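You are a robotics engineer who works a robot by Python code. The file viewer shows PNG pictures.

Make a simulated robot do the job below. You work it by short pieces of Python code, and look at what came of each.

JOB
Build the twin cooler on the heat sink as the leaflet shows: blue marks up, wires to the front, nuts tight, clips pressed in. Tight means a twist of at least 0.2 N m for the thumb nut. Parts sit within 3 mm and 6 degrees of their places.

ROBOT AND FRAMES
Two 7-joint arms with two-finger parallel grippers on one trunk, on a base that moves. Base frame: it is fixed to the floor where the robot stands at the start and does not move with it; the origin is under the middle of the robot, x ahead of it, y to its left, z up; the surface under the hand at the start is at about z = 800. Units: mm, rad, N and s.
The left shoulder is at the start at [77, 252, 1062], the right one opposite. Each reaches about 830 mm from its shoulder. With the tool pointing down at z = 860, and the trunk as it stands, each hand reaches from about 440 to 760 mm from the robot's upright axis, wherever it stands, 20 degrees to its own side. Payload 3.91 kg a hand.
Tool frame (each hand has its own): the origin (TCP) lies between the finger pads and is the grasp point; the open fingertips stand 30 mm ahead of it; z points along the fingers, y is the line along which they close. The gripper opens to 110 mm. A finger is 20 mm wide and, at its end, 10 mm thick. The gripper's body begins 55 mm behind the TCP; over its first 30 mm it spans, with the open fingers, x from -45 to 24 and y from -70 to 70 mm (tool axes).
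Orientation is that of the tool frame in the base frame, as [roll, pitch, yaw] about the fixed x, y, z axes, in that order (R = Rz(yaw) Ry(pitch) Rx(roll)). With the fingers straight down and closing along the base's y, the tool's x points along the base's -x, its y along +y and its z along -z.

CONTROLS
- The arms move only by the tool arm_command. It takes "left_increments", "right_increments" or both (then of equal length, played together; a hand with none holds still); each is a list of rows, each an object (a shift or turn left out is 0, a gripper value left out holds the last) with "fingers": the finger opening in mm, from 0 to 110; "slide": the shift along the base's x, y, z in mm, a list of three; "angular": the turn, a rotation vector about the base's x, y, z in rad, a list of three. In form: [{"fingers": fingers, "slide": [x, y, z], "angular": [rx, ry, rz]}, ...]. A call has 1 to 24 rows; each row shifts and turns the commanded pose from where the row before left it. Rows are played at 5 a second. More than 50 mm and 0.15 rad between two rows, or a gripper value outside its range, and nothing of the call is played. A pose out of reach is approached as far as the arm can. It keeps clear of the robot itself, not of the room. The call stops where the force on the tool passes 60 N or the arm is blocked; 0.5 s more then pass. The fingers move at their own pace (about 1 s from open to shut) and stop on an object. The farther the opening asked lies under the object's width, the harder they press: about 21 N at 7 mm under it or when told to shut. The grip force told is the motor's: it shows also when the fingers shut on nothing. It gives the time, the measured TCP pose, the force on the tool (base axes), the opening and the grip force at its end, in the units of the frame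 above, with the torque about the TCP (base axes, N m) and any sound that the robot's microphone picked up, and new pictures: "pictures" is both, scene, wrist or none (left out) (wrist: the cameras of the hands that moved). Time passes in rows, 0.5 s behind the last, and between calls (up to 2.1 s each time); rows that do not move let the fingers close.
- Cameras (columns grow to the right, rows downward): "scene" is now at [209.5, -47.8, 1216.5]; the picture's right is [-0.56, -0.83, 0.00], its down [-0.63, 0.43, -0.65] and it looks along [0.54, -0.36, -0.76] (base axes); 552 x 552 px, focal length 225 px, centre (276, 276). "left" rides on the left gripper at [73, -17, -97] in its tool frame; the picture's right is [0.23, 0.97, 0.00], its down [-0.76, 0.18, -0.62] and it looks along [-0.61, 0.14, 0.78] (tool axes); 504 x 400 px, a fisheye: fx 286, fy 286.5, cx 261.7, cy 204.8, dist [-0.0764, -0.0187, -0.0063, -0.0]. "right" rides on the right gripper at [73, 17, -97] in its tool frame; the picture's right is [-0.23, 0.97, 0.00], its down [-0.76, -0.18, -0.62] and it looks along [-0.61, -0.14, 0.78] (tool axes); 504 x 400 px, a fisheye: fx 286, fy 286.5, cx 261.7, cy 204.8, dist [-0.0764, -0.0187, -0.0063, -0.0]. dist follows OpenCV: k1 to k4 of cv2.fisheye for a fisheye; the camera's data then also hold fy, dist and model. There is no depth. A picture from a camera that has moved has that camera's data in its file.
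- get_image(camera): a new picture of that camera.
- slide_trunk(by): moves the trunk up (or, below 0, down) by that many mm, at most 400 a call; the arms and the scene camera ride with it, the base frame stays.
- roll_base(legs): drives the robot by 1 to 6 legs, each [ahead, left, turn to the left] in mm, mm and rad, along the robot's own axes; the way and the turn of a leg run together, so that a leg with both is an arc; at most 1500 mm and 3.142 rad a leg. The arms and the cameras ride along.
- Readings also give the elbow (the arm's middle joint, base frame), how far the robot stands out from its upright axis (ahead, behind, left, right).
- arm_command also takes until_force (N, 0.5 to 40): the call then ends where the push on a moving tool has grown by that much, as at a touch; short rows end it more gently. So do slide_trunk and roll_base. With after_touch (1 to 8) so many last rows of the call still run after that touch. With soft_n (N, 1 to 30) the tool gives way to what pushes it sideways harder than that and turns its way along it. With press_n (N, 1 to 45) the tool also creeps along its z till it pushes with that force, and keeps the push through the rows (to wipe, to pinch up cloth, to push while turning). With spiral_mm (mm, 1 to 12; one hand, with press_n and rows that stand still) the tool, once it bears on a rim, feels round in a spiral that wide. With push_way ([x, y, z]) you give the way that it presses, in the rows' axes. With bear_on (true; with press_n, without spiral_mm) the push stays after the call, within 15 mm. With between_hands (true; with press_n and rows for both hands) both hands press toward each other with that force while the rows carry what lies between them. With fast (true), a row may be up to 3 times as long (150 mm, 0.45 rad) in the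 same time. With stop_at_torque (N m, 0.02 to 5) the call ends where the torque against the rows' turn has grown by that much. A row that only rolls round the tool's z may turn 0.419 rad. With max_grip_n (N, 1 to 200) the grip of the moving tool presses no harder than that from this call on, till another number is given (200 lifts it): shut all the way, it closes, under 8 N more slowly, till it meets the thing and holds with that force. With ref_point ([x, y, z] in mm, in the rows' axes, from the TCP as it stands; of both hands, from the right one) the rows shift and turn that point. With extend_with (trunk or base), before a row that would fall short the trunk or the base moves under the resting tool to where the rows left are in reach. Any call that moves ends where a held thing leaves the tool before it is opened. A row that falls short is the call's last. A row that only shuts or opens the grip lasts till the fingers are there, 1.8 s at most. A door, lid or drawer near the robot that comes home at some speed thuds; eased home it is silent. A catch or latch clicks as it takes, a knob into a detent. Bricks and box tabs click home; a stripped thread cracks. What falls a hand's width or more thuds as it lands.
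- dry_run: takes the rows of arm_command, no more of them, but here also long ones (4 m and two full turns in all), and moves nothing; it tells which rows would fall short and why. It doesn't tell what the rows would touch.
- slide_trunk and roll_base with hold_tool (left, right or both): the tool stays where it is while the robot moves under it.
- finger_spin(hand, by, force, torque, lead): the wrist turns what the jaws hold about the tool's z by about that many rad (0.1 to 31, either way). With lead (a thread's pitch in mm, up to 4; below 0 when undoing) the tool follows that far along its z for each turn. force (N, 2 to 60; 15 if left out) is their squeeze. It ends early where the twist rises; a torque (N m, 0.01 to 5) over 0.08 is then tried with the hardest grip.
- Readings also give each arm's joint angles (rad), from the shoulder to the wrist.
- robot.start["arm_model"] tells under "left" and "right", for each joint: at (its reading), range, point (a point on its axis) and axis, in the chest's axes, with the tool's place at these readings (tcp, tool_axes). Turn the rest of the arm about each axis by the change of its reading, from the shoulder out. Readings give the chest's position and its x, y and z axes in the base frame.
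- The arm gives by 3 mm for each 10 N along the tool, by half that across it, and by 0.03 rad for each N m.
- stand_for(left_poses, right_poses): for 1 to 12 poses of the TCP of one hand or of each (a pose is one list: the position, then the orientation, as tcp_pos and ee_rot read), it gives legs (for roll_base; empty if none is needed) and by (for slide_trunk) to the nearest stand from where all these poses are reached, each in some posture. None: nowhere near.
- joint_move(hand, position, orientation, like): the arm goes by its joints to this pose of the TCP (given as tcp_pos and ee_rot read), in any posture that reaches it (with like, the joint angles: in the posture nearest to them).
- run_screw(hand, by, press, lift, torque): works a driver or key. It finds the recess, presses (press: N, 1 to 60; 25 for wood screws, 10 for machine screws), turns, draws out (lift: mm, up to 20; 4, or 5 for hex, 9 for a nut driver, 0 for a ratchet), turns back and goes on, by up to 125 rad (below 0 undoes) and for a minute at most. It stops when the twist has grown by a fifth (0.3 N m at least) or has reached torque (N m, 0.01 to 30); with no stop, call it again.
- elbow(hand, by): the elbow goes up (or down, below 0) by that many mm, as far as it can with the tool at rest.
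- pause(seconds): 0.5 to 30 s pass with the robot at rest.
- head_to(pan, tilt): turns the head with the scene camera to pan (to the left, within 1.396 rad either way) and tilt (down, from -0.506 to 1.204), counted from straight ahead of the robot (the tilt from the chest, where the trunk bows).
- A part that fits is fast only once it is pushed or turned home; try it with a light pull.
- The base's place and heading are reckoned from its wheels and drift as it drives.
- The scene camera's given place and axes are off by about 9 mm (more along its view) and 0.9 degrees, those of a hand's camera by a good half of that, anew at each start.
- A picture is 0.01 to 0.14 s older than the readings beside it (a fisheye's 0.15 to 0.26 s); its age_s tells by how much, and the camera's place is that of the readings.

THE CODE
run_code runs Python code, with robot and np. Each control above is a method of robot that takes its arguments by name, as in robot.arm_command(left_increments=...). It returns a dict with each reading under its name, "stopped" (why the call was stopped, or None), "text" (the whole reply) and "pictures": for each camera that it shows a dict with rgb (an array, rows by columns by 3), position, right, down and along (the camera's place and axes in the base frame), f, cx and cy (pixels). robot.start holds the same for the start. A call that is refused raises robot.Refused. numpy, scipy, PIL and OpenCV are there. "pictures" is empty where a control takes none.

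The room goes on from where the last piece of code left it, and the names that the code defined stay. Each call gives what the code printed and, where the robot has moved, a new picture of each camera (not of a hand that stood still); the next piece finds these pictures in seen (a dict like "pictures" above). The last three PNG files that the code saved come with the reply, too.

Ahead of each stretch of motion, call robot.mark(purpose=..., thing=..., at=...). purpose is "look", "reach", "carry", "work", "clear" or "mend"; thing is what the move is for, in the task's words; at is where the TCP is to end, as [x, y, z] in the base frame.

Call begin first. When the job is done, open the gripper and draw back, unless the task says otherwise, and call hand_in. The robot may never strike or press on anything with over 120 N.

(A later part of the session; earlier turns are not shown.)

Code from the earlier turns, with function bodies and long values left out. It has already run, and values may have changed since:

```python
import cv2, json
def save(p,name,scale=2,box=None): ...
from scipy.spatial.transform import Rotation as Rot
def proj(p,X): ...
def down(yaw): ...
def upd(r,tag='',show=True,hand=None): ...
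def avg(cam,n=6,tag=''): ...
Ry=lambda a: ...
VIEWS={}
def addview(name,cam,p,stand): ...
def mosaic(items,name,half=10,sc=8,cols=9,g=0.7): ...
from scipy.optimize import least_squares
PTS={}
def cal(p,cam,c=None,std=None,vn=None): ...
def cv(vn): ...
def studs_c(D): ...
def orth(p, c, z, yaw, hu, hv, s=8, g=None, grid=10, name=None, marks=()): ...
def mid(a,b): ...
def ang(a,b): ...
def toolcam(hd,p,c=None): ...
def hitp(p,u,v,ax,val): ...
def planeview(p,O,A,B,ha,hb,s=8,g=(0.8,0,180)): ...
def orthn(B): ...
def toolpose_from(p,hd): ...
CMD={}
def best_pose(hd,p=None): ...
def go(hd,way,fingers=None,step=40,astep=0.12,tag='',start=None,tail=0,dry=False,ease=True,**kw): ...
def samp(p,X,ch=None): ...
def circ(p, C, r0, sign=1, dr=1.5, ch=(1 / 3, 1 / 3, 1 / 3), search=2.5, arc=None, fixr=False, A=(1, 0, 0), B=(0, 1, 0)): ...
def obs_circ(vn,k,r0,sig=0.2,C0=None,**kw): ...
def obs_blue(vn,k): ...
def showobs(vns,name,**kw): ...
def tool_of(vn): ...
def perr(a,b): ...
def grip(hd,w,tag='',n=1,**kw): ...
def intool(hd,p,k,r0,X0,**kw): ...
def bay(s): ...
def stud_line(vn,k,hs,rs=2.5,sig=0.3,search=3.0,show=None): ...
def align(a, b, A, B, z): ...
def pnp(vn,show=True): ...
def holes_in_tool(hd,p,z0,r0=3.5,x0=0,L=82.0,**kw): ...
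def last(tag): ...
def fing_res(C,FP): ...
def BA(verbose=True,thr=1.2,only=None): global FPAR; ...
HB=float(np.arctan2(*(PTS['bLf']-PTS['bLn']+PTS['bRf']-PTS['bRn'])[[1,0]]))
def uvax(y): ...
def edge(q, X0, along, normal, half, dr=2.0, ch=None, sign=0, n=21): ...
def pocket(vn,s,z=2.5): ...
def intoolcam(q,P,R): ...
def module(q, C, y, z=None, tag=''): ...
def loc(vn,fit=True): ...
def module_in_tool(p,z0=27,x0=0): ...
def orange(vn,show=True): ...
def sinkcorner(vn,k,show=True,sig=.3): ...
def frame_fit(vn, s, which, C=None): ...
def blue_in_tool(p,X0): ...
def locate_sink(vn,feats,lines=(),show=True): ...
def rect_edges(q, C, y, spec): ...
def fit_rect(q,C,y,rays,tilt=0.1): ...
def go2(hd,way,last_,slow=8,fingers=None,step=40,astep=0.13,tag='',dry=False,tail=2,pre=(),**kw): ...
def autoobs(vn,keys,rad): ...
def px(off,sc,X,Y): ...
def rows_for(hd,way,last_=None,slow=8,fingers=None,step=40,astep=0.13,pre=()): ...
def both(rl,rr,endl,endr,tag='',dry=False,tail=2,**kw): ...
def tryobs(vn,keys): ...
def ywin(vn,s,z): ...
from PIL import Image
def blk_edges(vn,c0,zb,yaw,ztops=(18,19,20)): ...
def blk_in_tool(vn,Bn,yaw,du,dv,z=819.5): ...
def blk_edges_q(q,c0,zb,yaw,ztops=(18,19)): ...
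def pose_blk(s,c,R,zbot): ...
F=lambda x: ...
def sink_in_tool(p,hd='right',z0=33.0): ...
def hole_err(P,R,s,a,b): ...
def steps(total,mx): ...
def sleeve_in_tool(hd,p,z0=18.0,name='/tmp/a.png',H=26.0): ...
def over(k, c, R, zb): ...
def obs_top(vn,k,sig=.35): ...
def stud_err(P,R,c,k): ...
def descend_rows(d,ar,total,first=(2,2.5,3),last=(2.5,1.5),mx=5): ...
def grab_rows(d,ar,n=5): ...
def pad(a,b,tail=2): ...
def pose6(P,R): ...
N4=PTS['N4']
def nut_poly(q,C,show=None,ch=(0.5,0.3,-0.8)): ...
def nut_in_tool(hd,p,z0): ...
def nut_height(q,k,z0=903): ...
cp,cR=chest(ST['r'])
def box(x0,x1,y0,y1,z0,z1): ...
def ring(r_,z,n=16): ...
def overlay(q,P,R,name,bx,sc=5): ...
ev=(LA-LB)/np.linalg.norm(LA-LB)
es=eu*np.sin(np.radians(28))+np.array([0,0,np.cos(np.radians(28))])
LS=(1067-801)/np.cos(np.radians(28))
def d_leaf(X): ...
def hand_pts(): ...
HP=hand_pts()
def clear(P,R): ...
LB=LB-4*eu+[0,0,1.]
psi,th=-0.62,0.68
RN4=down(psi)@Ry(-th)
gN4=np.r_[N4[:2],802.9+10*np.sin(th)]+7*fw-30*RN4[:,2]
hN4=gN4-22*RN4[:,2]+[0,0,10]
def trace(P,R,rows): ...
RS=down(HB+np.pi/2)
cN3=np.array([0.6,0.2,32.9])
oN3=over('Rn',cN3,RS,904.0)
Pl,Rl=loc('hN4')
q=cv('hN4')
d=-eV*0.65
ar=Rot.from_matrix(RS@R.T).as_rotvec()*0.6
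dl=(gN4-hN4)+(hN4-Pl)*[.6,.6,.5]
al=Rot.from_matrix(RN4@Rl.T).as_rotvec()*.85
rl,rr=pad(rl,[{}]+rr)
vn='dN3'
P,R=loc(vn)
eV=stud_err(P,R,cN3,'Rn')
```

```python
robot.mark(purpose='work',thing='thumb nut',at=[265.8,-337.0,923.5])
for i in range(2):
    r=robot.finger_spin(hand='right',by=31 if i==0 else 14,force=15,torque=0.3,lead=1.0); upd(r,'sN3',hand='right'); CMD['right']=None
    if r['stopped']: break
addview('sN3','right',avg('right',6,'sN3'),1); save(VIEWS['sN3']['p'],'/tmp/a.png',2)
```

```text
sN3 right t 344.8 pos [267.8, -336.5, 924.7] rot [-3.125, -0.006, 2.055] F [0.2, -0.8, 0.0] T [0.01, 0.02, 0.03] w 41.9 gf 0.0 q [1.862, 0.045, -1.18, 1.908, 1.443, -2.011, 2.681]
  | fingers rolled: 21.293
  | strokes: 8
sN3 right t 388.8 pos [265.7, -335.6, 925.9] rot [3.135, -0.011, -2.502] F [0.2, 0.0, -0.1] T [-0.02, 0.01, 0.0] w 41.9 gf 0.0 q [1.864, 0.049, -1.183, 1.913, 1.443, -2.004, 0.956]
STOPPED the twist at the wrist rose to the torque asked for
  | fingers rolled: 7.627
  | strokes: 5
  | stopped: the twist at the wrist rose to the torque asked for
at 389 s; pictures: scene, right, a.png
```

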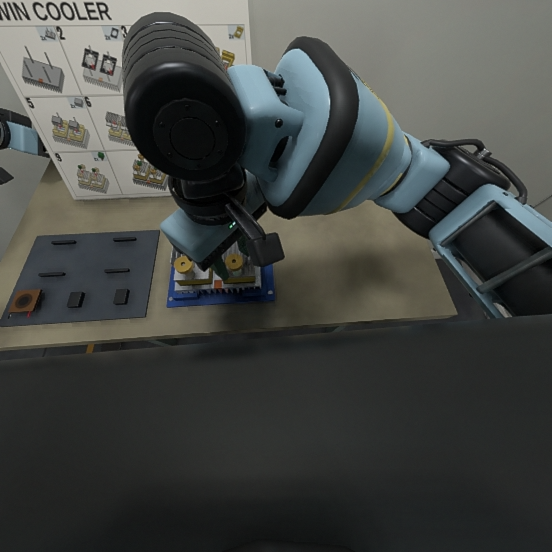

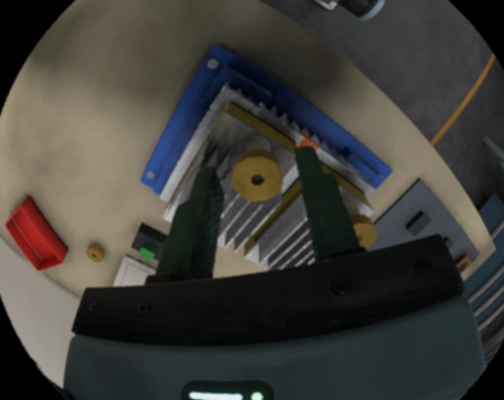

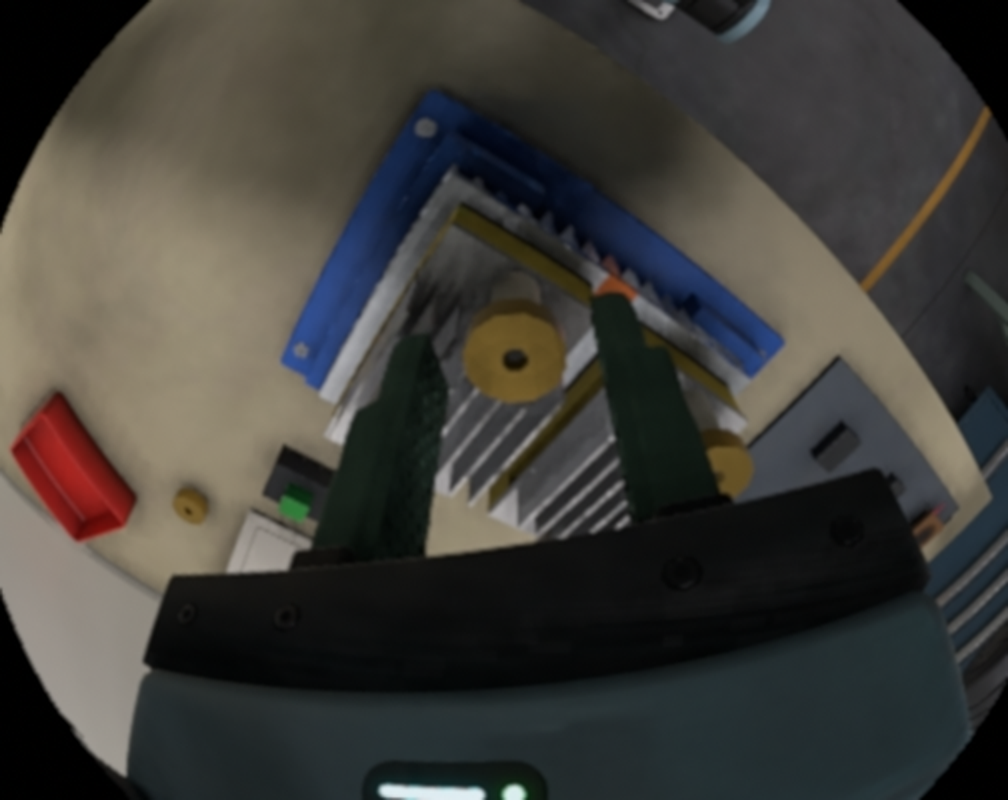

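```python
vn='sN3'; tryobs(vn,['wRn','wRf','N2']); pnp(vn,False); sinkcorner(vn,'cRn',True); pnp(vn); P,R=loc(vn); nut_height(cv(vn),'Rn')
for v_ in ['oV2','dN3','oN3','sN3','oBR','hY1']:
    try: nut_poly(cv(v_),PTS['N2'])
    except Exception as e: print(e)
SHR=cp+cR@[20,-252,0]
def clearR(P,R):
    X=P+(HP*[1,-1,1])@R.T; W=P-190*R[:,2]; fa=W+np.linspace(0.25,0.5,4)[:,None]*(SHR-W)
    return min(d_leaf(X).min(),d_leaf(W)-58,d_leaf(fa).min()-65),np.linalg.norm(W-SHR)
for yaw in np.arange(-0.8,2.1,0.26): print(round(yaw,2),np.round(clearR(np.r_[PTS['N2'][:2],833.8],down(yaw)),0),np.round(clearR(np.r_[PTS['N2'][:2],856],down(yaw)),0))
Image.fromarray(np.hstack([orth(cv(v_),PTS['N2'],z,HB,90,90,3,g=(.7,0,200),grid=20) for v_,z in [('sF',801),('sF',830),('oV2',813.5)]])).save('/tmp/a.png')
```

```text
sN3 wRn d [0.08, 0.23, 0.0] r 4.14 e 0.12
sN3 wRf d [-0.15, -0.3, 0.0] r 3.93 e 0.19
sN3 N2 d [-0.89, 0.48, 0.0] r 2.54 e 0.23
sN3 cRn [-0.49, -0.32, 0.0]
pnp sN3 [0.15, 0.15, 0.27] [-0.2, 0.1, -0.1] res [('wRn', [-0.3, -0.4]), ('wRf', [0.3, -0.1]), ('N2', [-0.2, 0.1]), ('cRn', [0.1, 0.4])]
true [267.13, -336.17, 924.65] true-cmd None
nut top z 904.74 lateral 0.46 r 3.15
n 12 amp 0.24 r 13.32 off [-0.51  0.46] flat normal at 0.488 [np.float64(0.17), np.float64(0.07), np.float64(0.24), np.float64(0.12), np.float64(0.15), np.float64(0.11)]
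n 8 amp 0.26 r 13.31 off [-0.88  0.3 ] flat normal at 0.557 [np.float64(0.26), np.float64(0.17), np.float64(0.09), np.float64(0.12), np.float64(0.07), np.float64(0.1)]
n 8 amp 0.15 r 13.49 off [-1.41  0.06] flat normal at 0.718 [np.float64(0.15), np.float64(0.14), np.float64(0.11), np.float64(0.06), np.float64(0.08), np.float64(0.05)]
n 8 amp 0.32 r 13.34 off [-1.01  0.68] flat normal at 0.468 [np.float64(0.32), np.float64(0.14), np.float64(0.21), np.float64(0.25), np.float64(0.16), np.float64(0.13)]
n 14 amp 0.17 r 13.13 off [-0.05 -0.38] flat normal at 0.114 [np.float64(0.13), np.float64(0.14), np.float64(0.08), np.float64(0.17), np.float64(0.06), np.float64(0.06)]
n 8 amp 0.13 r 13.18 off [-0.31 -0.22] flat normal at 0.417 [np.float64(0.13), np.float64(0.08), np.float64(0.01), np.float64(0.06), np.float64(0.08), np.float64(0.09)]
-0.8 [  0. 589.] [  1. 588.]
-0.54 [  0. 589.] [  0. 588.]
-0.28 [  0. 589.] [  1. 588.]
-0.02 [  0. 589.] [  2. 588.]
0.24 [  2. 589.] [  4. 588.]
0.5 [  2. 589.] [  7. 588.]
0.76 [  0. 589.] [  6. 588.]
1.02 [  2. 589.] [  5. 588.]
1.28 [  1. 589.] [  1. 588.]
1.54 [  0. 589.] [  5. 588.]
1.8 [  0. 589.] [  0. 588.]
2.06 [  1. 589.] [  0. 588.]
at 389 s; pictures: a.png
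```

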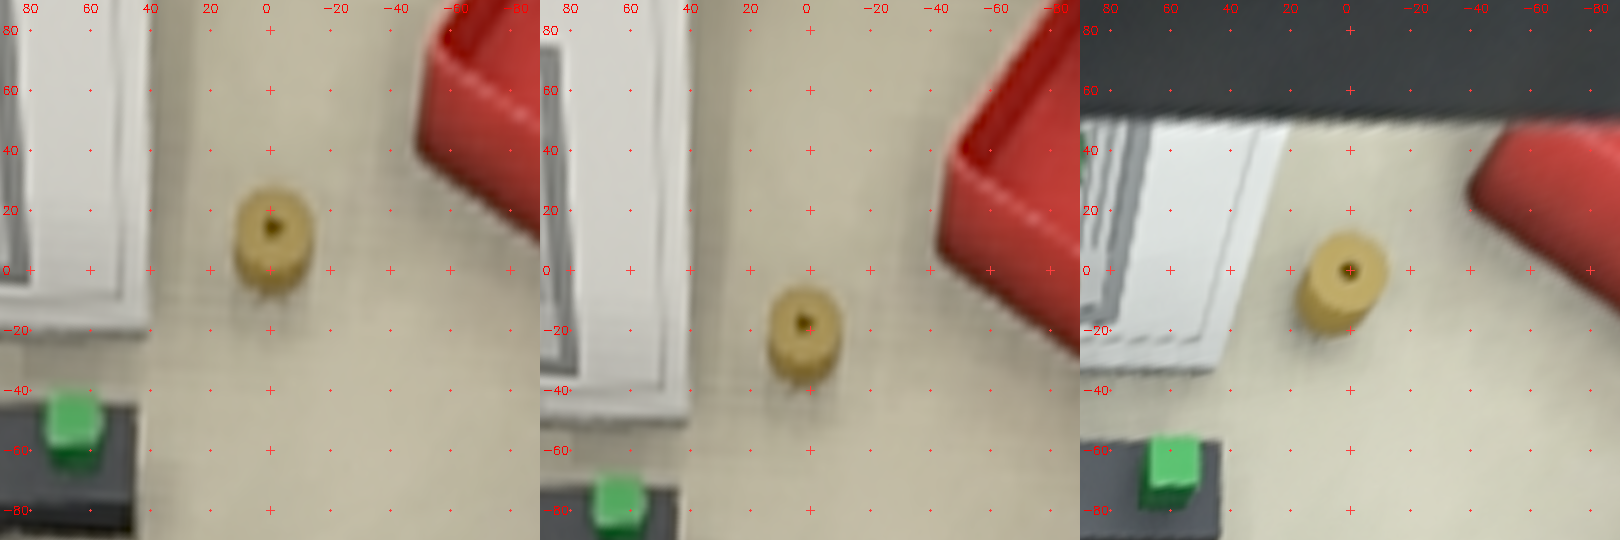

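```python
N2=PTS['N2']
def lean_grasp(N,psi,th):
    R=down(psi)@Ry(-th); return np.r_[N[:2],803.2+10*np.sin(th)]+min(7,14*th)*uvax(psi)[0]-30*R[:,2],R
for psi_ in [-0.56,-0.035,0.488,1.01,1.535]:
    print(psi_,[(th_,round(float(clearR(*lean_grasp(N2,psi_,th_))[0]))) for th_ in (0.1,0.15,0.2,0.25,0.3,0.4)])
q=cv('oN3'); im=np.ascontiguousarray(cv2.resize(q['rgb'],None,fx=2.5,fy=2.5,interpolation=cv2.INTER_CUBIC))
for s in np.linspace(0,LS,30): cv2.circle(im,tuple(((proj(q,LB+es*s)+.5)*2.5).astype(int)),2,(255,0,0),-1)
Image.fromarray(im).save('/tmp/a.png')
q=cv('sE'); im=np.ascontiguousarray(cv2.resize(q['rgb'][:260,100:360],None,fx=4,fy=4,interpolation=cv2.INTER_CUBIC))
for s in np.linspace(0,LS,30): cv2.circle(im,tuple(((proj(q,LB+es*s)+.5-[100,0])*4).astype(int)),2,(255,0,0),-1)
Image.fromarray(im).save('/tmp/b.png')
```

```text
-0.56 [(0.1, 0), (0.15, 1), (0.2, 1), (0.25, 0), (0.3, 1), (0.4, 0)]
-0.035 [(0.1, 0), (0.15, 2), (0.2, 3), (0.25, 6), (0.3, 7), (0.4, 6)]
0.488 [(0.1, 6), (0.15, 7), (0.2, 7), (0.25, 7), (0.3, 7), (0.4, 7)]
1.01 [(0.1, 8), (0.15, 12), (0.2, 16), (0.25, 16), (0.3, 15), (0.4, 15)]
1.535 [(0.1, 2), (0.15, 3), (0.2, 5), (0.25, 8), (0.3, 12), (0.4, 20)]
at 389 s; pictures: a.png, b.png
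```

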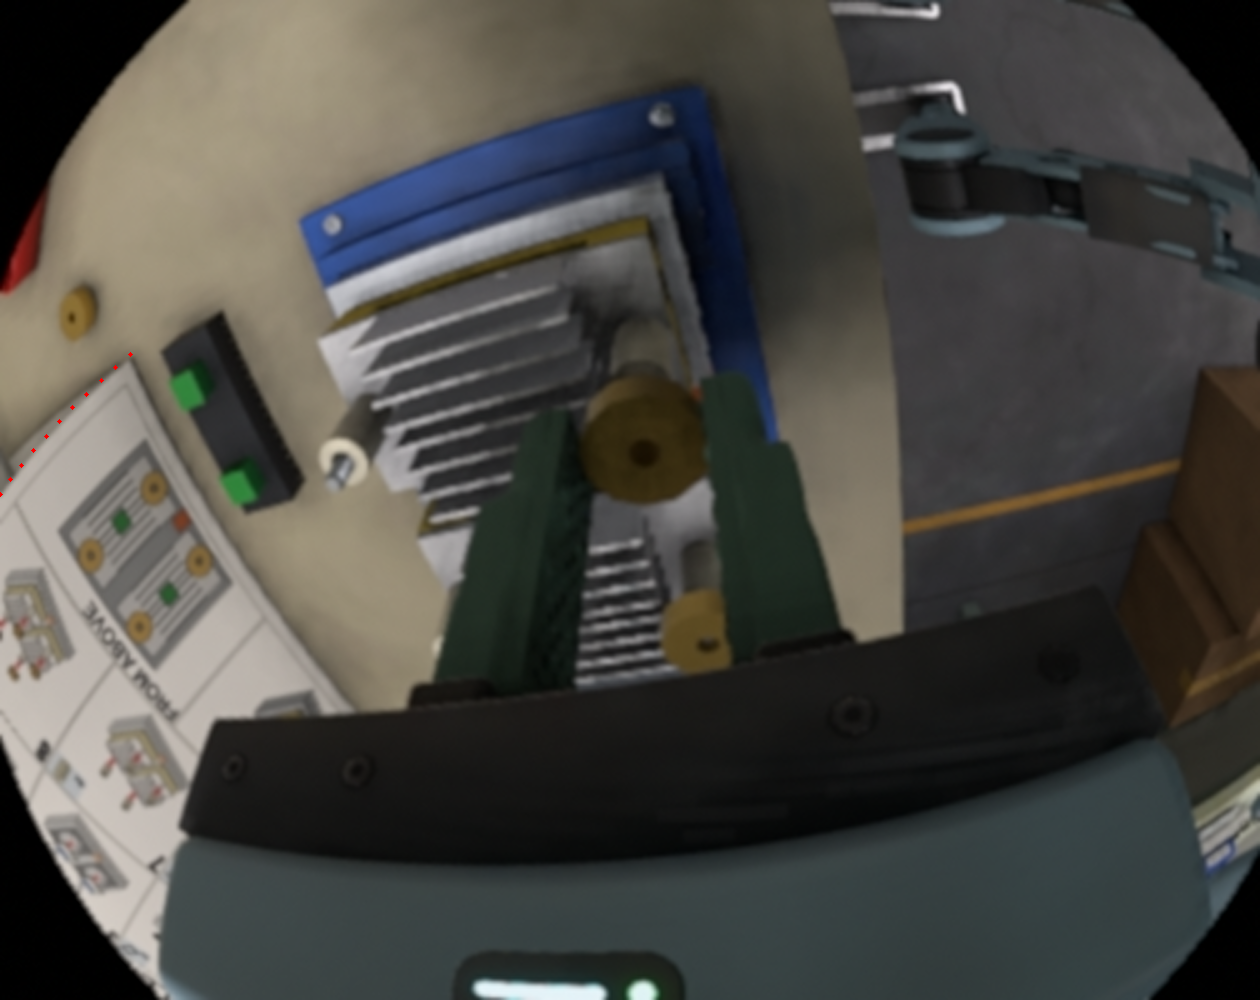

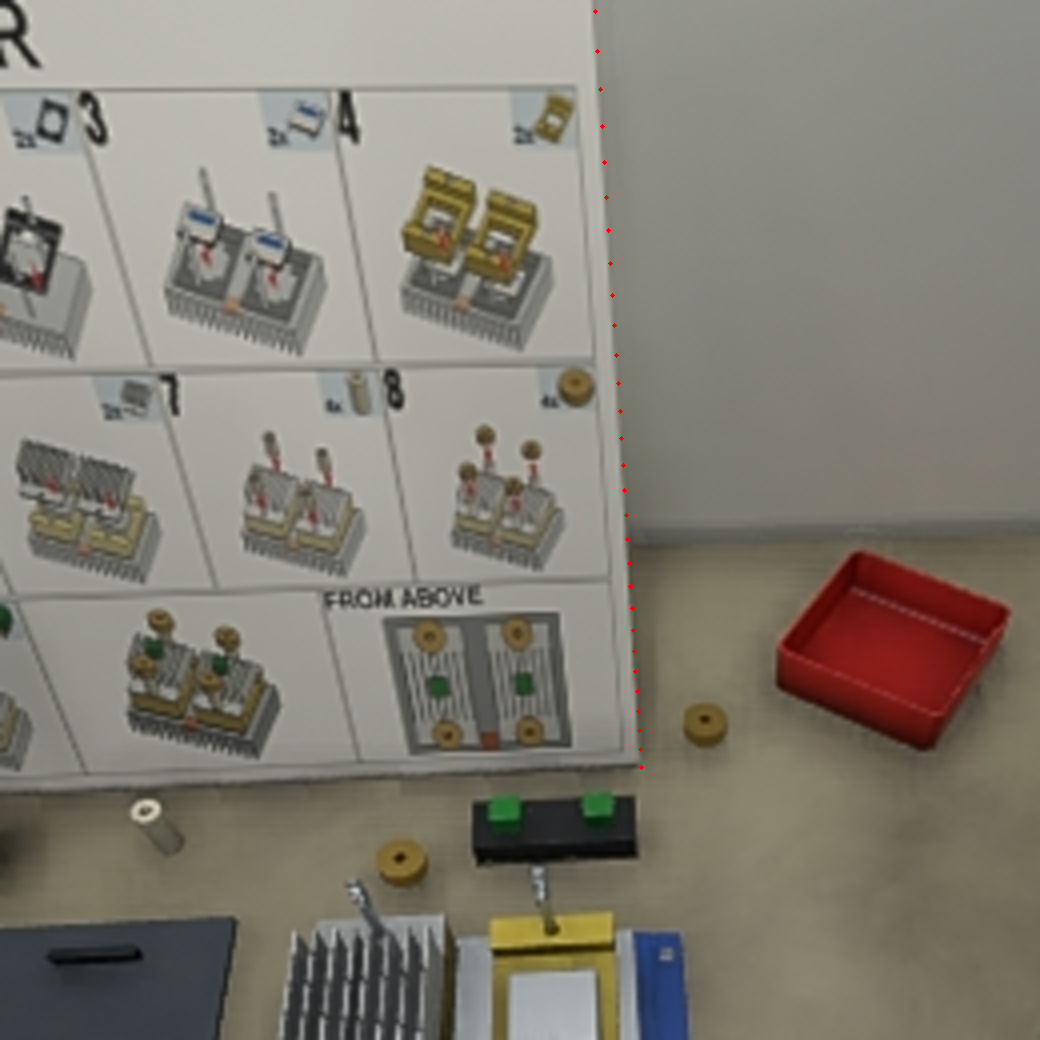

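```python
def fit_nut(q,C0,ph0,ex,ey,ez,mask=None,show=None,Hh=10.0):
    # fit top 12-gon outline (far half against background, near half against side) -> centre in plane, mean radius
    C=np.array(C0,float)
    for it in range(3):
        th=np.radians(np.arange(0,360,3.)); D=np.outer(np.cos(th),ex)+np.outer(np.sin(th),ey); rr_=np.arange(10.5,16.5,.04)
        G=samp(q,C+D[:,None,:]*rr_[None,:,None]); G=cv2.GaussianBlur(G,(15,1),3); dG=np.linalg.norm(np.gradient(G,axis=1),axis=2); pk=[]
        for g in dG: w=np.clip(g-0.7*g[5:-5].max(),0,None); w[:5]=0; w[-5:]=0; pk.append((w*rr_).sum()/w.sum())
        pk=np.array(pk); M=np.c_[np.ones(len(th)),np.cos(th),np.sin(th),np.cos(12*th),np.sin(12*th)]
        x=least_squares(lambda x:M@x-pk,[13.3,0,0,0,0],loss='cauchy',f_scale=.15).x; C=C+x[1]*ex+x[2]*ey
    return C,x[0],pk
Pg,Rg=tool_of('gN4'); print('pose by readings',perr((Pg,Rg),(gN4,RN4)))
q=cv('gN4'); a_,b_=uvax(psi); print('cam rel',(q['position']-N4).round(1))
for z in (812,813,814):
    C,r_,e=circ(q,np.r_[N4[:2],z],3.2,sign=1,search=4,dr=1.0); C2,r2,pk=fit_nut(q,C,0,a_,b_,None)
    print(z,'bore',((C-N4)@a_).round(2),((C-N4)@b_).round(2),round(r_,2),'outline',((C2-N4)@a_).round(2),((C2-N4)@b_).round(2),round(r2,2),'left side r',pk[[22,25,28,30,32,35,38]].round(2),'tool',(Rg.T@(C-Pg)).round(2))
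Image.fromarray(np.hstack([orth(q,N4,z,psi,20,20,12,g=(.7,0,160),marks=[(*N4[:2],13.2)]) for z in (813,803,800.6)])).save('/tmp/a.png'); save(VIEWS['gN4']['p'],'/tmp/b.png',12,(230,120,320,190))
```

```text
pose by readings ([0.68, -0.56, -0.91], [0.1, -1.8, 0.1])
cam rel [-106.8   53.7   46.6]
812 bore 1.06 0.43 3.22 outline 1.03 0.25 13.59 left side r [13.67 13.13 13.53 13.41 13.3  13.53 13.74] tool [ 3.    0.47 22.82]
813 bore -1.42 0.05 3.16 outline -1.48 -0.15 13.3 left side r [13.42 12.87 13.26 13.14 13.02 13.26 13.46] tool [ 4.29  0.08 20.48]
814 bore -3.93 -0.35 3.09 outline -3.99 -0.55 13.01 left side r [13.13 12.58 12.98 12.86 12.75 12.97 13.2 ] tool [ 5.61 -0.32 18.12]
at 389 s; pictures: a.png, b.png
```

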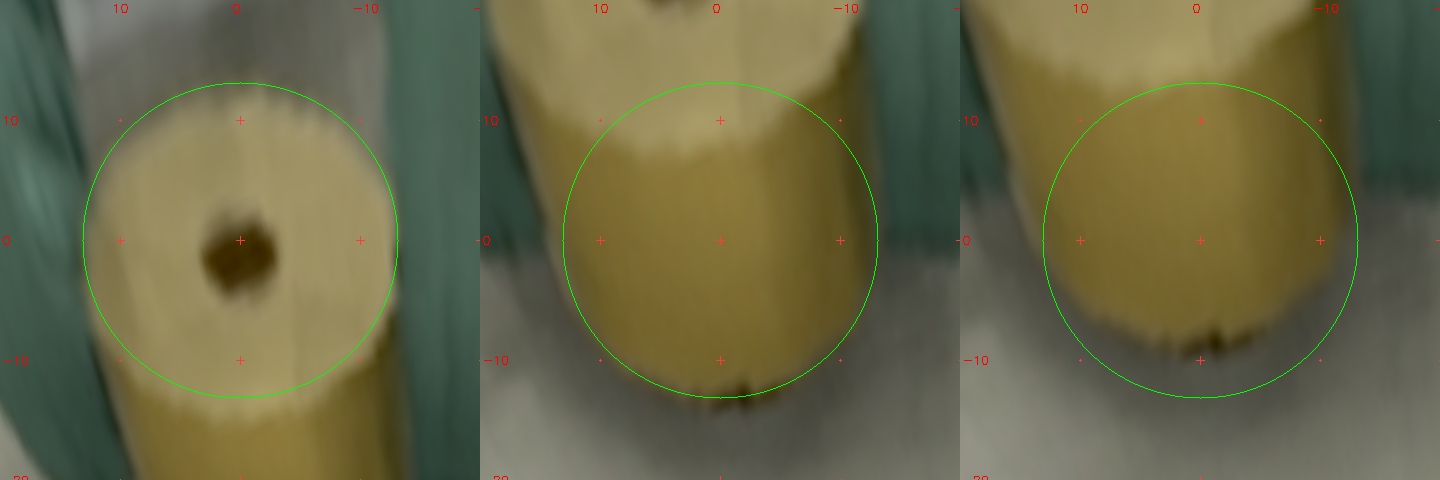

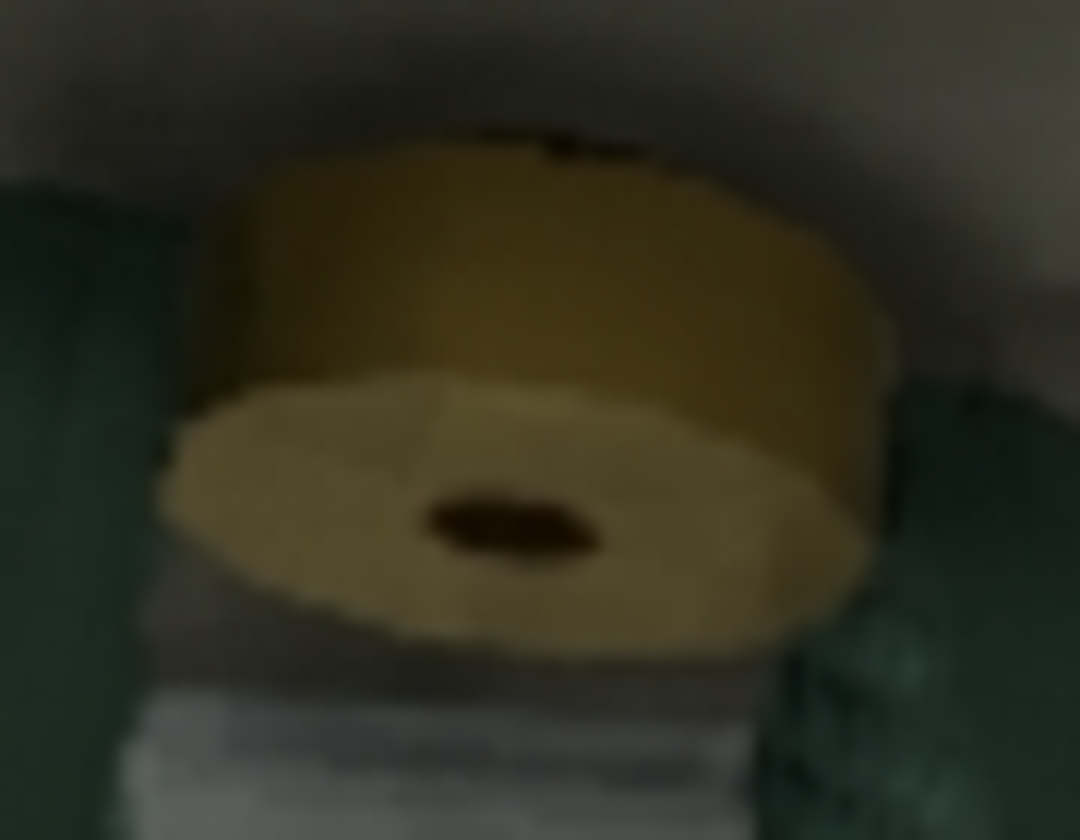

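```python
ax4=Rg.T@np.array([0,0,-1.]); tN4=np.array([4.4,0.05,20.3]); cN4=tN4+12.9*ax4
RL4=down(-1.0)@Ry(-0.68); oN4=over('Lf',cN4,RL4,904.5); print(oN4,RL4@ax4)
wl=[(gN4+[0,0,9],RN4),(hN4,RN4),(hN4-45*RN4[:,2]+12*ev,RN4),(np.array([560,45,945.]),down(-0.7)@Ry(-.68)),(np.array([420,-160,962.]),RL4),(oN4+[3,18,13],RL4)]
rl=rows_for('left',wl,(oN4,RL4),slow=12,step=42)
print([round(float(clear(*x)[0])) for x in trace(gN4,RN4,rl)])
gN2,RN2=lean_grasp(N2,1.01,0.22); hN2=gN2-18*RN2[:,2]+[0,0,4]
Pr,Rr=tool_of('sN3'); CMD['right']=(Pr+[0,0,26],Rr)
wr=[(np.array([350,-460,950.]),down(0.85)@Ry(-.12)),(hN2-45*RN2[:,2]+[-12,-12,0],RN2)]
rr=[{'slide':[0,0,10.]},{'slide':[0,0,16.]}]+rows_for('right',wr,(hN2,RN2),slow=16,step=40,fingers=40)
print([round(float(clearR(*x)[0])) for x in trace(Pr,Rr,rr)])
a,b=pad(rl,rr,0); print(len(rl),len(rr),robot.dry_run(left_increments=a,right_increments=b)['text'])
```

```text
[ 356.062 -271.235  935.951] [-0.002  0.001 -1.   ]
[16, 23, 39, 30, 48, 72, 67, 78, 93, 108, 123, 138, 149, 160, 166, 162, 159]
[228, 236, 224, 199, 177, 159, 136, 106, 80, 64, 58, 50, 41, 33, 25]
17 15 every row is in reach
at 389 s; pictures: scene
```

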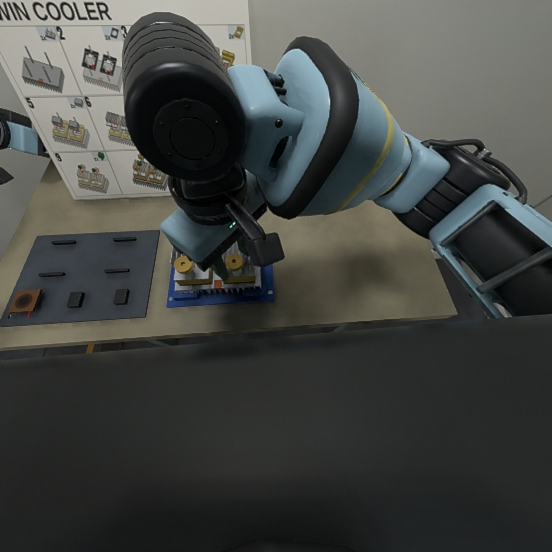

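```python
PTS.pop('N4',None); PTS['NRn']=np.r_[PTS['tRn'][:2],903.6]
robot.mark(purpose='carry',thing='thumb nut (left hand), while the right reaches for the last',at=F(oN4))
r=both(rl,rr,(oN4,RL4),(hN2,RN2),tag='oN4',tail=3)
addview('oN4','left',avg('left',6,'oN4'),1); addview('hN2','right',avg('right',6,'hN2'),1); addview('sG','scene',avg('scene',8,'sG'),1)
save(VIEWS['oN4']['p'],'/tmp/a.png',2); save(VIEWS['hN2']['p'],'/tmp/b.png',2); save(VIEWS['sG']['p'],'/tmp/c.png',8,(150,185,280,305))
```

```text
oN4 left t 392.8 pos [355.9, -270.0, 936.2] rot [3.137, 0.679, 2.141] F [-0.7, 0.3, -0.2] T [-0.01, -0.01, 0.0] w 25.8 gf 20.8 q [1.742, 0.89, -1.073, 2.396, 1.147, -1.321, 0.621]
oN4 right t 392.8 pos [499.4, -479.3, 855.9] rot [3.14, 0.218, -2.133] F [0.3, 0.4, 0.9] T [0.02, 0.0, -0.03] w 40.3 gf 0.0 q [1.939, 0.288, -1.323, 1.23, 1.398, -1.48, -0.288]
  | left joints allow a turn about the tool's z of: [3.84, -2.793]
  | right joints allow a turn about the tool's z of: [3.316, -2.618]
left err ([-0.16, 1.23, 0.25], [2.8, -2.5, 2.3])
right err ([-1.01, 0.23, -0.33], [-0.9, 2.4, -1.1])
at 393 s; pictures: scene, right, left, a.png, b.png, c.png
```

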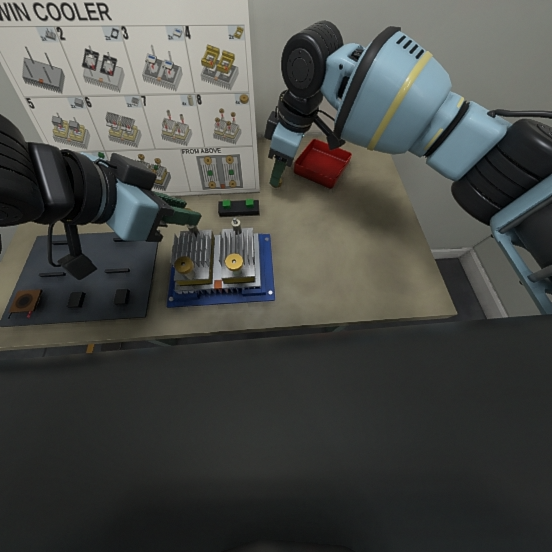

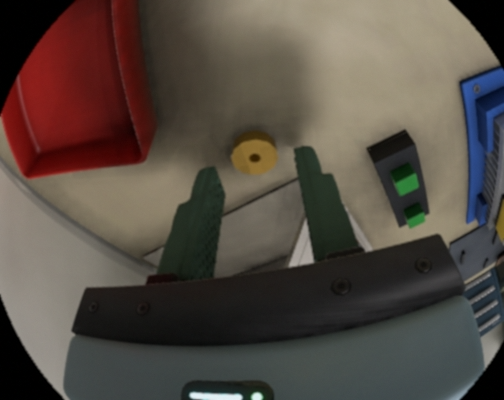

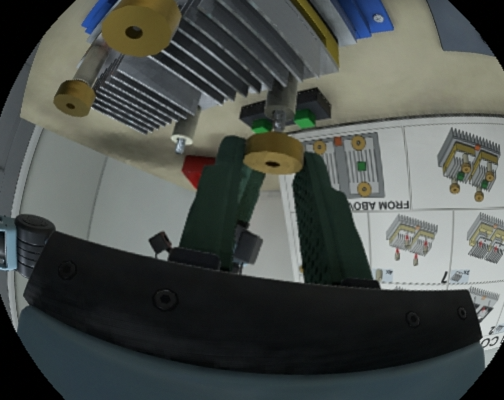

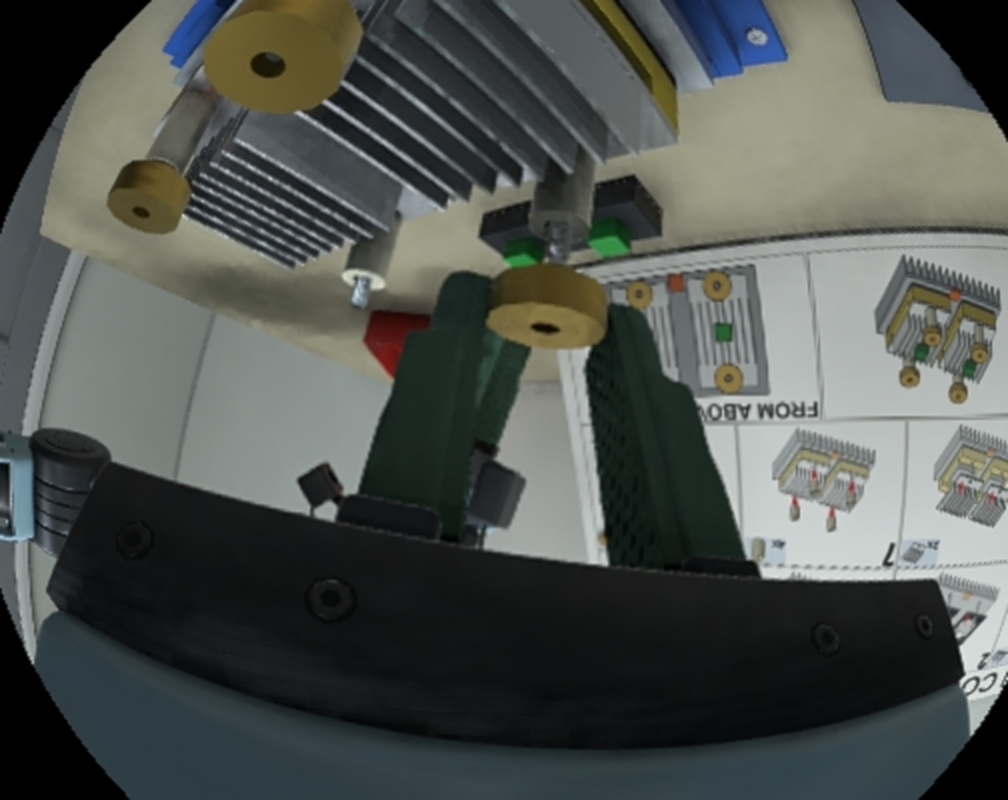

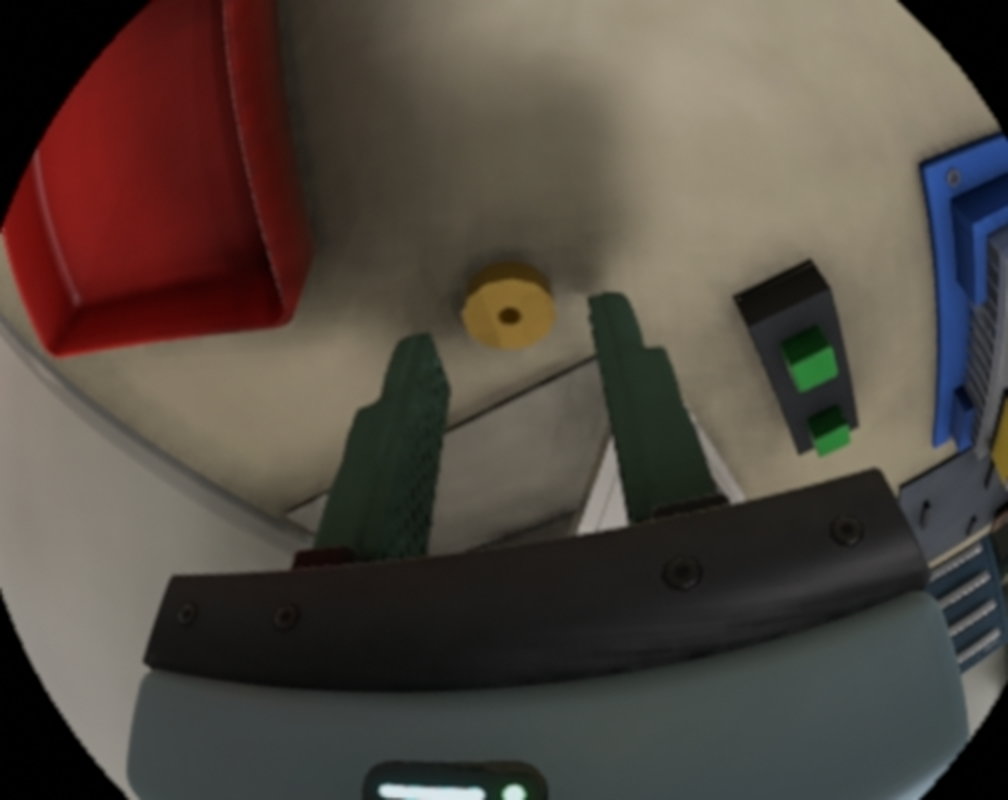

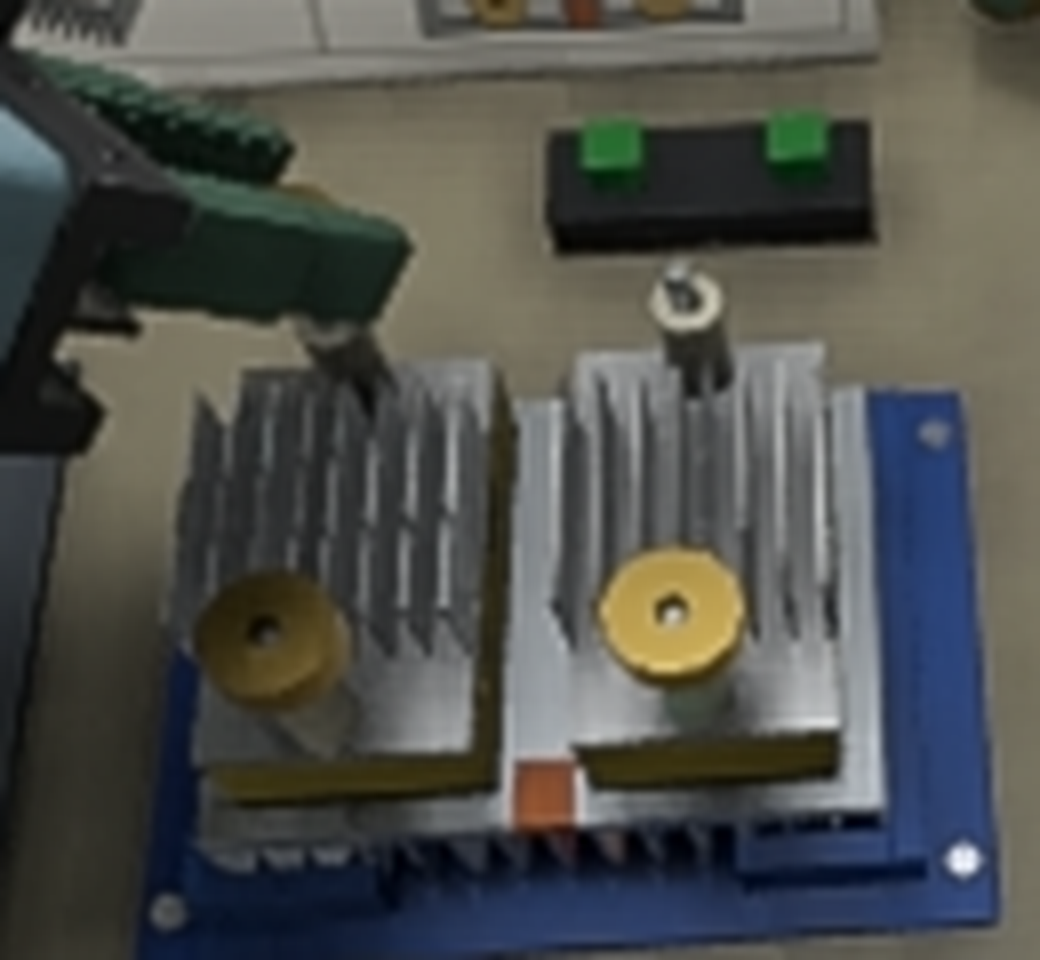

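```python
vn='oN4'; tryobs(vn,['wLf']); obs_circ(vn,'NLn',3.2,search=3,sig=.4); obs_circ(vn,'NRn',3.2,search=3,sig=.4); pnp(vn)
def stud_line2(vn,k,zs,sig=.3,search=2.0):
    q=cv(vn); b=PTS['b'+k]; out=[]; d=b-q['position']; n=np.cross(d,[0,0,1]); n/=np.linalg.norm(n); s=np.arange(-8,8.01,0.05); rs=2.85
    for z in zs:
        h0=z-b[2]; hh=h0+np.linspace(-1,1,7); G=samp(q,b+hh[:,None,None]*np.array([0,0,1.])+s[None,:,None]*n).mean(0)
        dG=np.linalg.norm(np.gradient(cv2.GaussianBlur(G[None],(15,1),3)[0],axis=0),axis=1)
        cs_=np.arange(-search,search,0.05); c0=cs_[np.sqrt(np.interp(cs_-rs,s,dG)*np.interp(cs_+rs,s,dG)).argmax()]; e=[]
        for sg_ in (-1,1):
            m=np.abs(s-(c0+sg_*rs))<0.9; w=np.clip(dG[m]-0.5*dG[m].max(),0,None); e.append((w*s[m]).sum()/w.sum())
        out.append((round(float(np.mean(e)),2),round(float(e[1]-e[0]),2)))
        if abs(e[1]-e[0]-2*rs)<0.9:
            uv=proj(q,b+[0,0,h0]+np.mean(e)*n); VIEWS[vn].setdefault('lines',{})[(k,h0)]=(float(uv[0]),float(uv[1]),sig)
    print(vn,k,out)
stud_line2(vn,'Rf',[895,898]); stud_line2(vn,'Lf',[894,896.5]); pnp(vn); P,R=loc(vn); eV=stud_err(P,R,cN4,'Lf'); a_,b_=uvax(-1.0); print('along,across',eV@a_,eV@b_)
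q=cv(vn); T=P+R@tN4; C,r_,e=circ(q,T,3.2,search=3,dr=1.); C2,r2,_=fit_nut(q,C,0,a_,b_,None); print('nut now vs predicted',(C-T).round(2),(C2-T).round(2),r2)
obs_circ('hN2','N2',3.15,search=4,sig=.2); tryobs('hN2',['wRf']); pnp('hN2'); Pr,Rr=loc('hN2'); nut_poly(cv('hN2'),N2)
showobs(['oN4','hN2'],'/tmp/b.png')
Image.fromarray(np.hstack([orth(q,PTS['tLf'],z,-1.0,14,14,16,g=(.7,0,200),grid=2,marks=[(*PTS['tLf'][:2],2.9),(*PTS['tLf'][:2],7.4)]) for z in (890.6,900.5)])).save('/tmp/a.png')
```

```text
oN4 wLf d [-0.86, 0.12, 0.0] r 3.36 e 0.08
oN4 NLn d [0.42, 1.68, 0.0] r 3.25 e 0.03
oN4 NRn d [0.47, 3.0, 0.0] r 3.15 e 0.1
pnp oN4 [-0.37, 0.05, 1.48] [0.6, -0.6, 0.5] res [('wLf', [0.1, 0.0]), ('NLn', [-0.3, 0.0]), ('NRn', [0.3, -0.1])]
oN4 Rf [(-0.87, 5.54), (-0.54, 5.17)]
oN4 Lf [(1.04, 5.32), (-1.69, 6.58)]
pnp oN4 [-0.42, -0.1, 1.45] [1.1, -0.9, -1.2] res [('wLf', [0.5, 0.0]), ('NLn', [0.1, 0.1]), ('NRn', [0.6, 0.2])]
true [355.45, -271.01, 936.86] true-cmd ([-0.61, 0.22, 0.91], [2.8, -3.0, 0.5])
part-stud u,v,z -0.57 0.21 4.95
along,across -0.5420535544716946 -0.2605785946951227
nut now vs predicted [ 0.01 -0.01  0.  ] [-0.11 -0.12  0.  ] 13.21498429323962
hN2 N2 d [-0.96, -1.77, 0.0] r 3.01 e 0.05
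hN2 wRf d [3.33, 2.01, 0.0] r 3.16 e 0.06
pnp hN2 [-0.16, -0.16, 2.03] [-0.6, -2.1, 7.1] res [('N2', [0.1, 0.3]), ('wRf', [0.0, -4.0])]
true [498.49, -479.63, 856.94] true-cmd ([-1.92, -0.1, 0.72], [-0.7, -0.9, 5.7])
n 12 amp 0.15 r 13.26 off [-0.13 -0.27] flat normal at 0.469 [np.float64(0.06), np.float64(0.04), np.float64(0.15), np.float64(0.04), np.float64(0.03), np.float64(0.03)]
at 393 s; pictures: b.png, a.png
```

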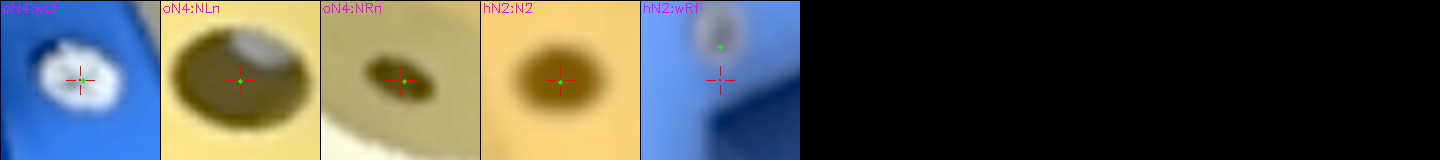

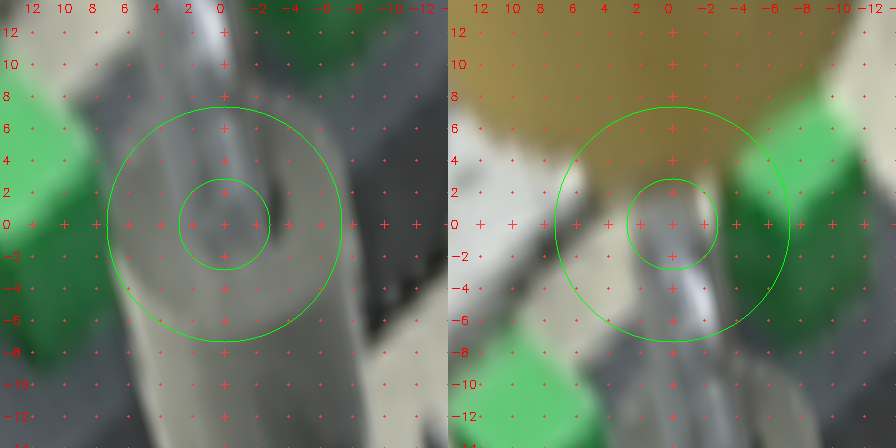

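```python
del VIEWS['hN2']['obs']['wRf']; pnp('hN2'); obs_circ('hN2','wRf',3.5,sign=-1,search=3,sig=.3); pnp('hN2'); Pr,Rr=loc('hN2')
d=-eV*0.6; ar=Rot.from_matrix(RL4@R.T).as_rotvec()*0.5
rl=[{'slide':[float(d[0]),float(d[1]),-1.],'angular':F(ar)},{'slide':[0,0,-1.]},{'slide':[0,0,-1.]}]+[{'slide':[0,0,-1.25]} for _ in range(8)]
dr=(gN2-hN2)+(hN2-Pr)*[.6,.6,.4]
rr=[{'slide':F(dr/5)}]*5+[{'fingers':0.}]
rl,rr=pad(rl,rr)
robot.mark(purpose='carry',thing='thumb nut (left hand), while the right grips the last',at=[float(oN4[0]),float(oN4[1]),926.5])
r=upd(robot.arm_command(left_increments=rl,right_increments=rr,until_force=3),'dN4'); CMD['left']=None; CMD['right']=(gN2,RN2)
addview('dN4','left',avg('left',6,'dN4'),1); addview('gN2','right',avg('right',6,'gN2'),1)
save(VIEWS['dN4']['p'],'/tmp/a.png',2); save(VIEWS['gN2']['p'],'/tmp/b.png',2)
vn='dN4'; tryobs(vn,['wLf']); obs_circ(vn,'NLn',3.2,search=3,sig=.4); obs_circ(vn,'NRn',3.2,search=4,sig=.4); pnp(vn); P,R=loc(vn); eV=stud_err(P,R,cN4,'Lf')
q=cv(vn); T=P+R@tN4; C,r_,e=circ(q,T,3.2,search=3,dr=1.); C2,r2,_=fit_nut(q,C,0,a_,b_,None); print('nut now vs predicted',(C-T).round(2),(C2-T).round(2),r2)
```

```text
pnp hN2 [0.36, 1.11, 0.89] [0.4, -0.2, 0.1] res [('N2', [0.0, 0.0])]
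hN2 wRf d [0.92, -0.05, 0.0] r 4.09 e 0.12
pnp hN2 [-0.02, 0.65, 1.54] [0.3, -0.4, 0.8] res [('N2', [0.0, 0.1]), ('wRf', [0.0, -0.1])]
true [498.95, -479.17, 856.4] true-cmd ([-1.46, 0.36, 0.17], [0.1, 0.8, -0.6])
dN4 left t 394.9 pos [356.2, -269.6, 927.4] rot [-3.136, 0.685, 2.147] F [-0.5, 0.5, -0.3] T [0.04, -0.02, -0.02] w 25.8 gf 21.4 q [1.716, 0.895, -1.08, 2.393, 1.124, -1.299, 0.616]
dN4 right t 394.9 pos [501.7, -476.2, 834.9] rot [3.139, 0.219, -2.138] F [-0.3, 0.1, -0.2] T [-0.04, -0.03, 0.0] w 24.4 gf 20.9 q [1.908, 0.269, -1.333, 1.201, 1.375, -1.449, -0.304]
STOPPED stopped in row 8 (left hand): the force on the tool changed by as much as was asked; the commanded pose now lies on the row's line, as far along as the tool got
  | left joints allow a turn about the tool's z of: [3.84, -2.793]
  | right joints allow a turn about the tool's z of: [3.316, -2.618]
  | stopped in row 8 (left hand): the force on the tool changed by as much as was asked; the commanded pose now lies on the row's line, as far along as the tool got
dN4 wLf d [0.03, 0.42, 0.0] r 3.53 e 0.07
dN4 NLn d [-0.3, -0.46, 0.0] r 3.37 e 0.03
dN4 NRn d [-1.01, -1.98, 0.0] r 3.16 e 0.09
pnp dN4 [0.3, -0.63, -0.75] [0.3, -0.6, 0.4] res [('wLf', [-0.0, 0.1]), ('NLn', [-0.2, -0.1]), ('NRn', [0.5, -0.0])]
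true [356.37, -271.15, 928.32] true-cmd None
part-stud u,v,z 0.29 -0.0 -3.55
nut now vs predicted [-0.02  0.03  0.  ] [-0.13  0.02  0.  ] 13.173838330540901
at 395 s; pictures: scene, right, left, a.png, b.png
```

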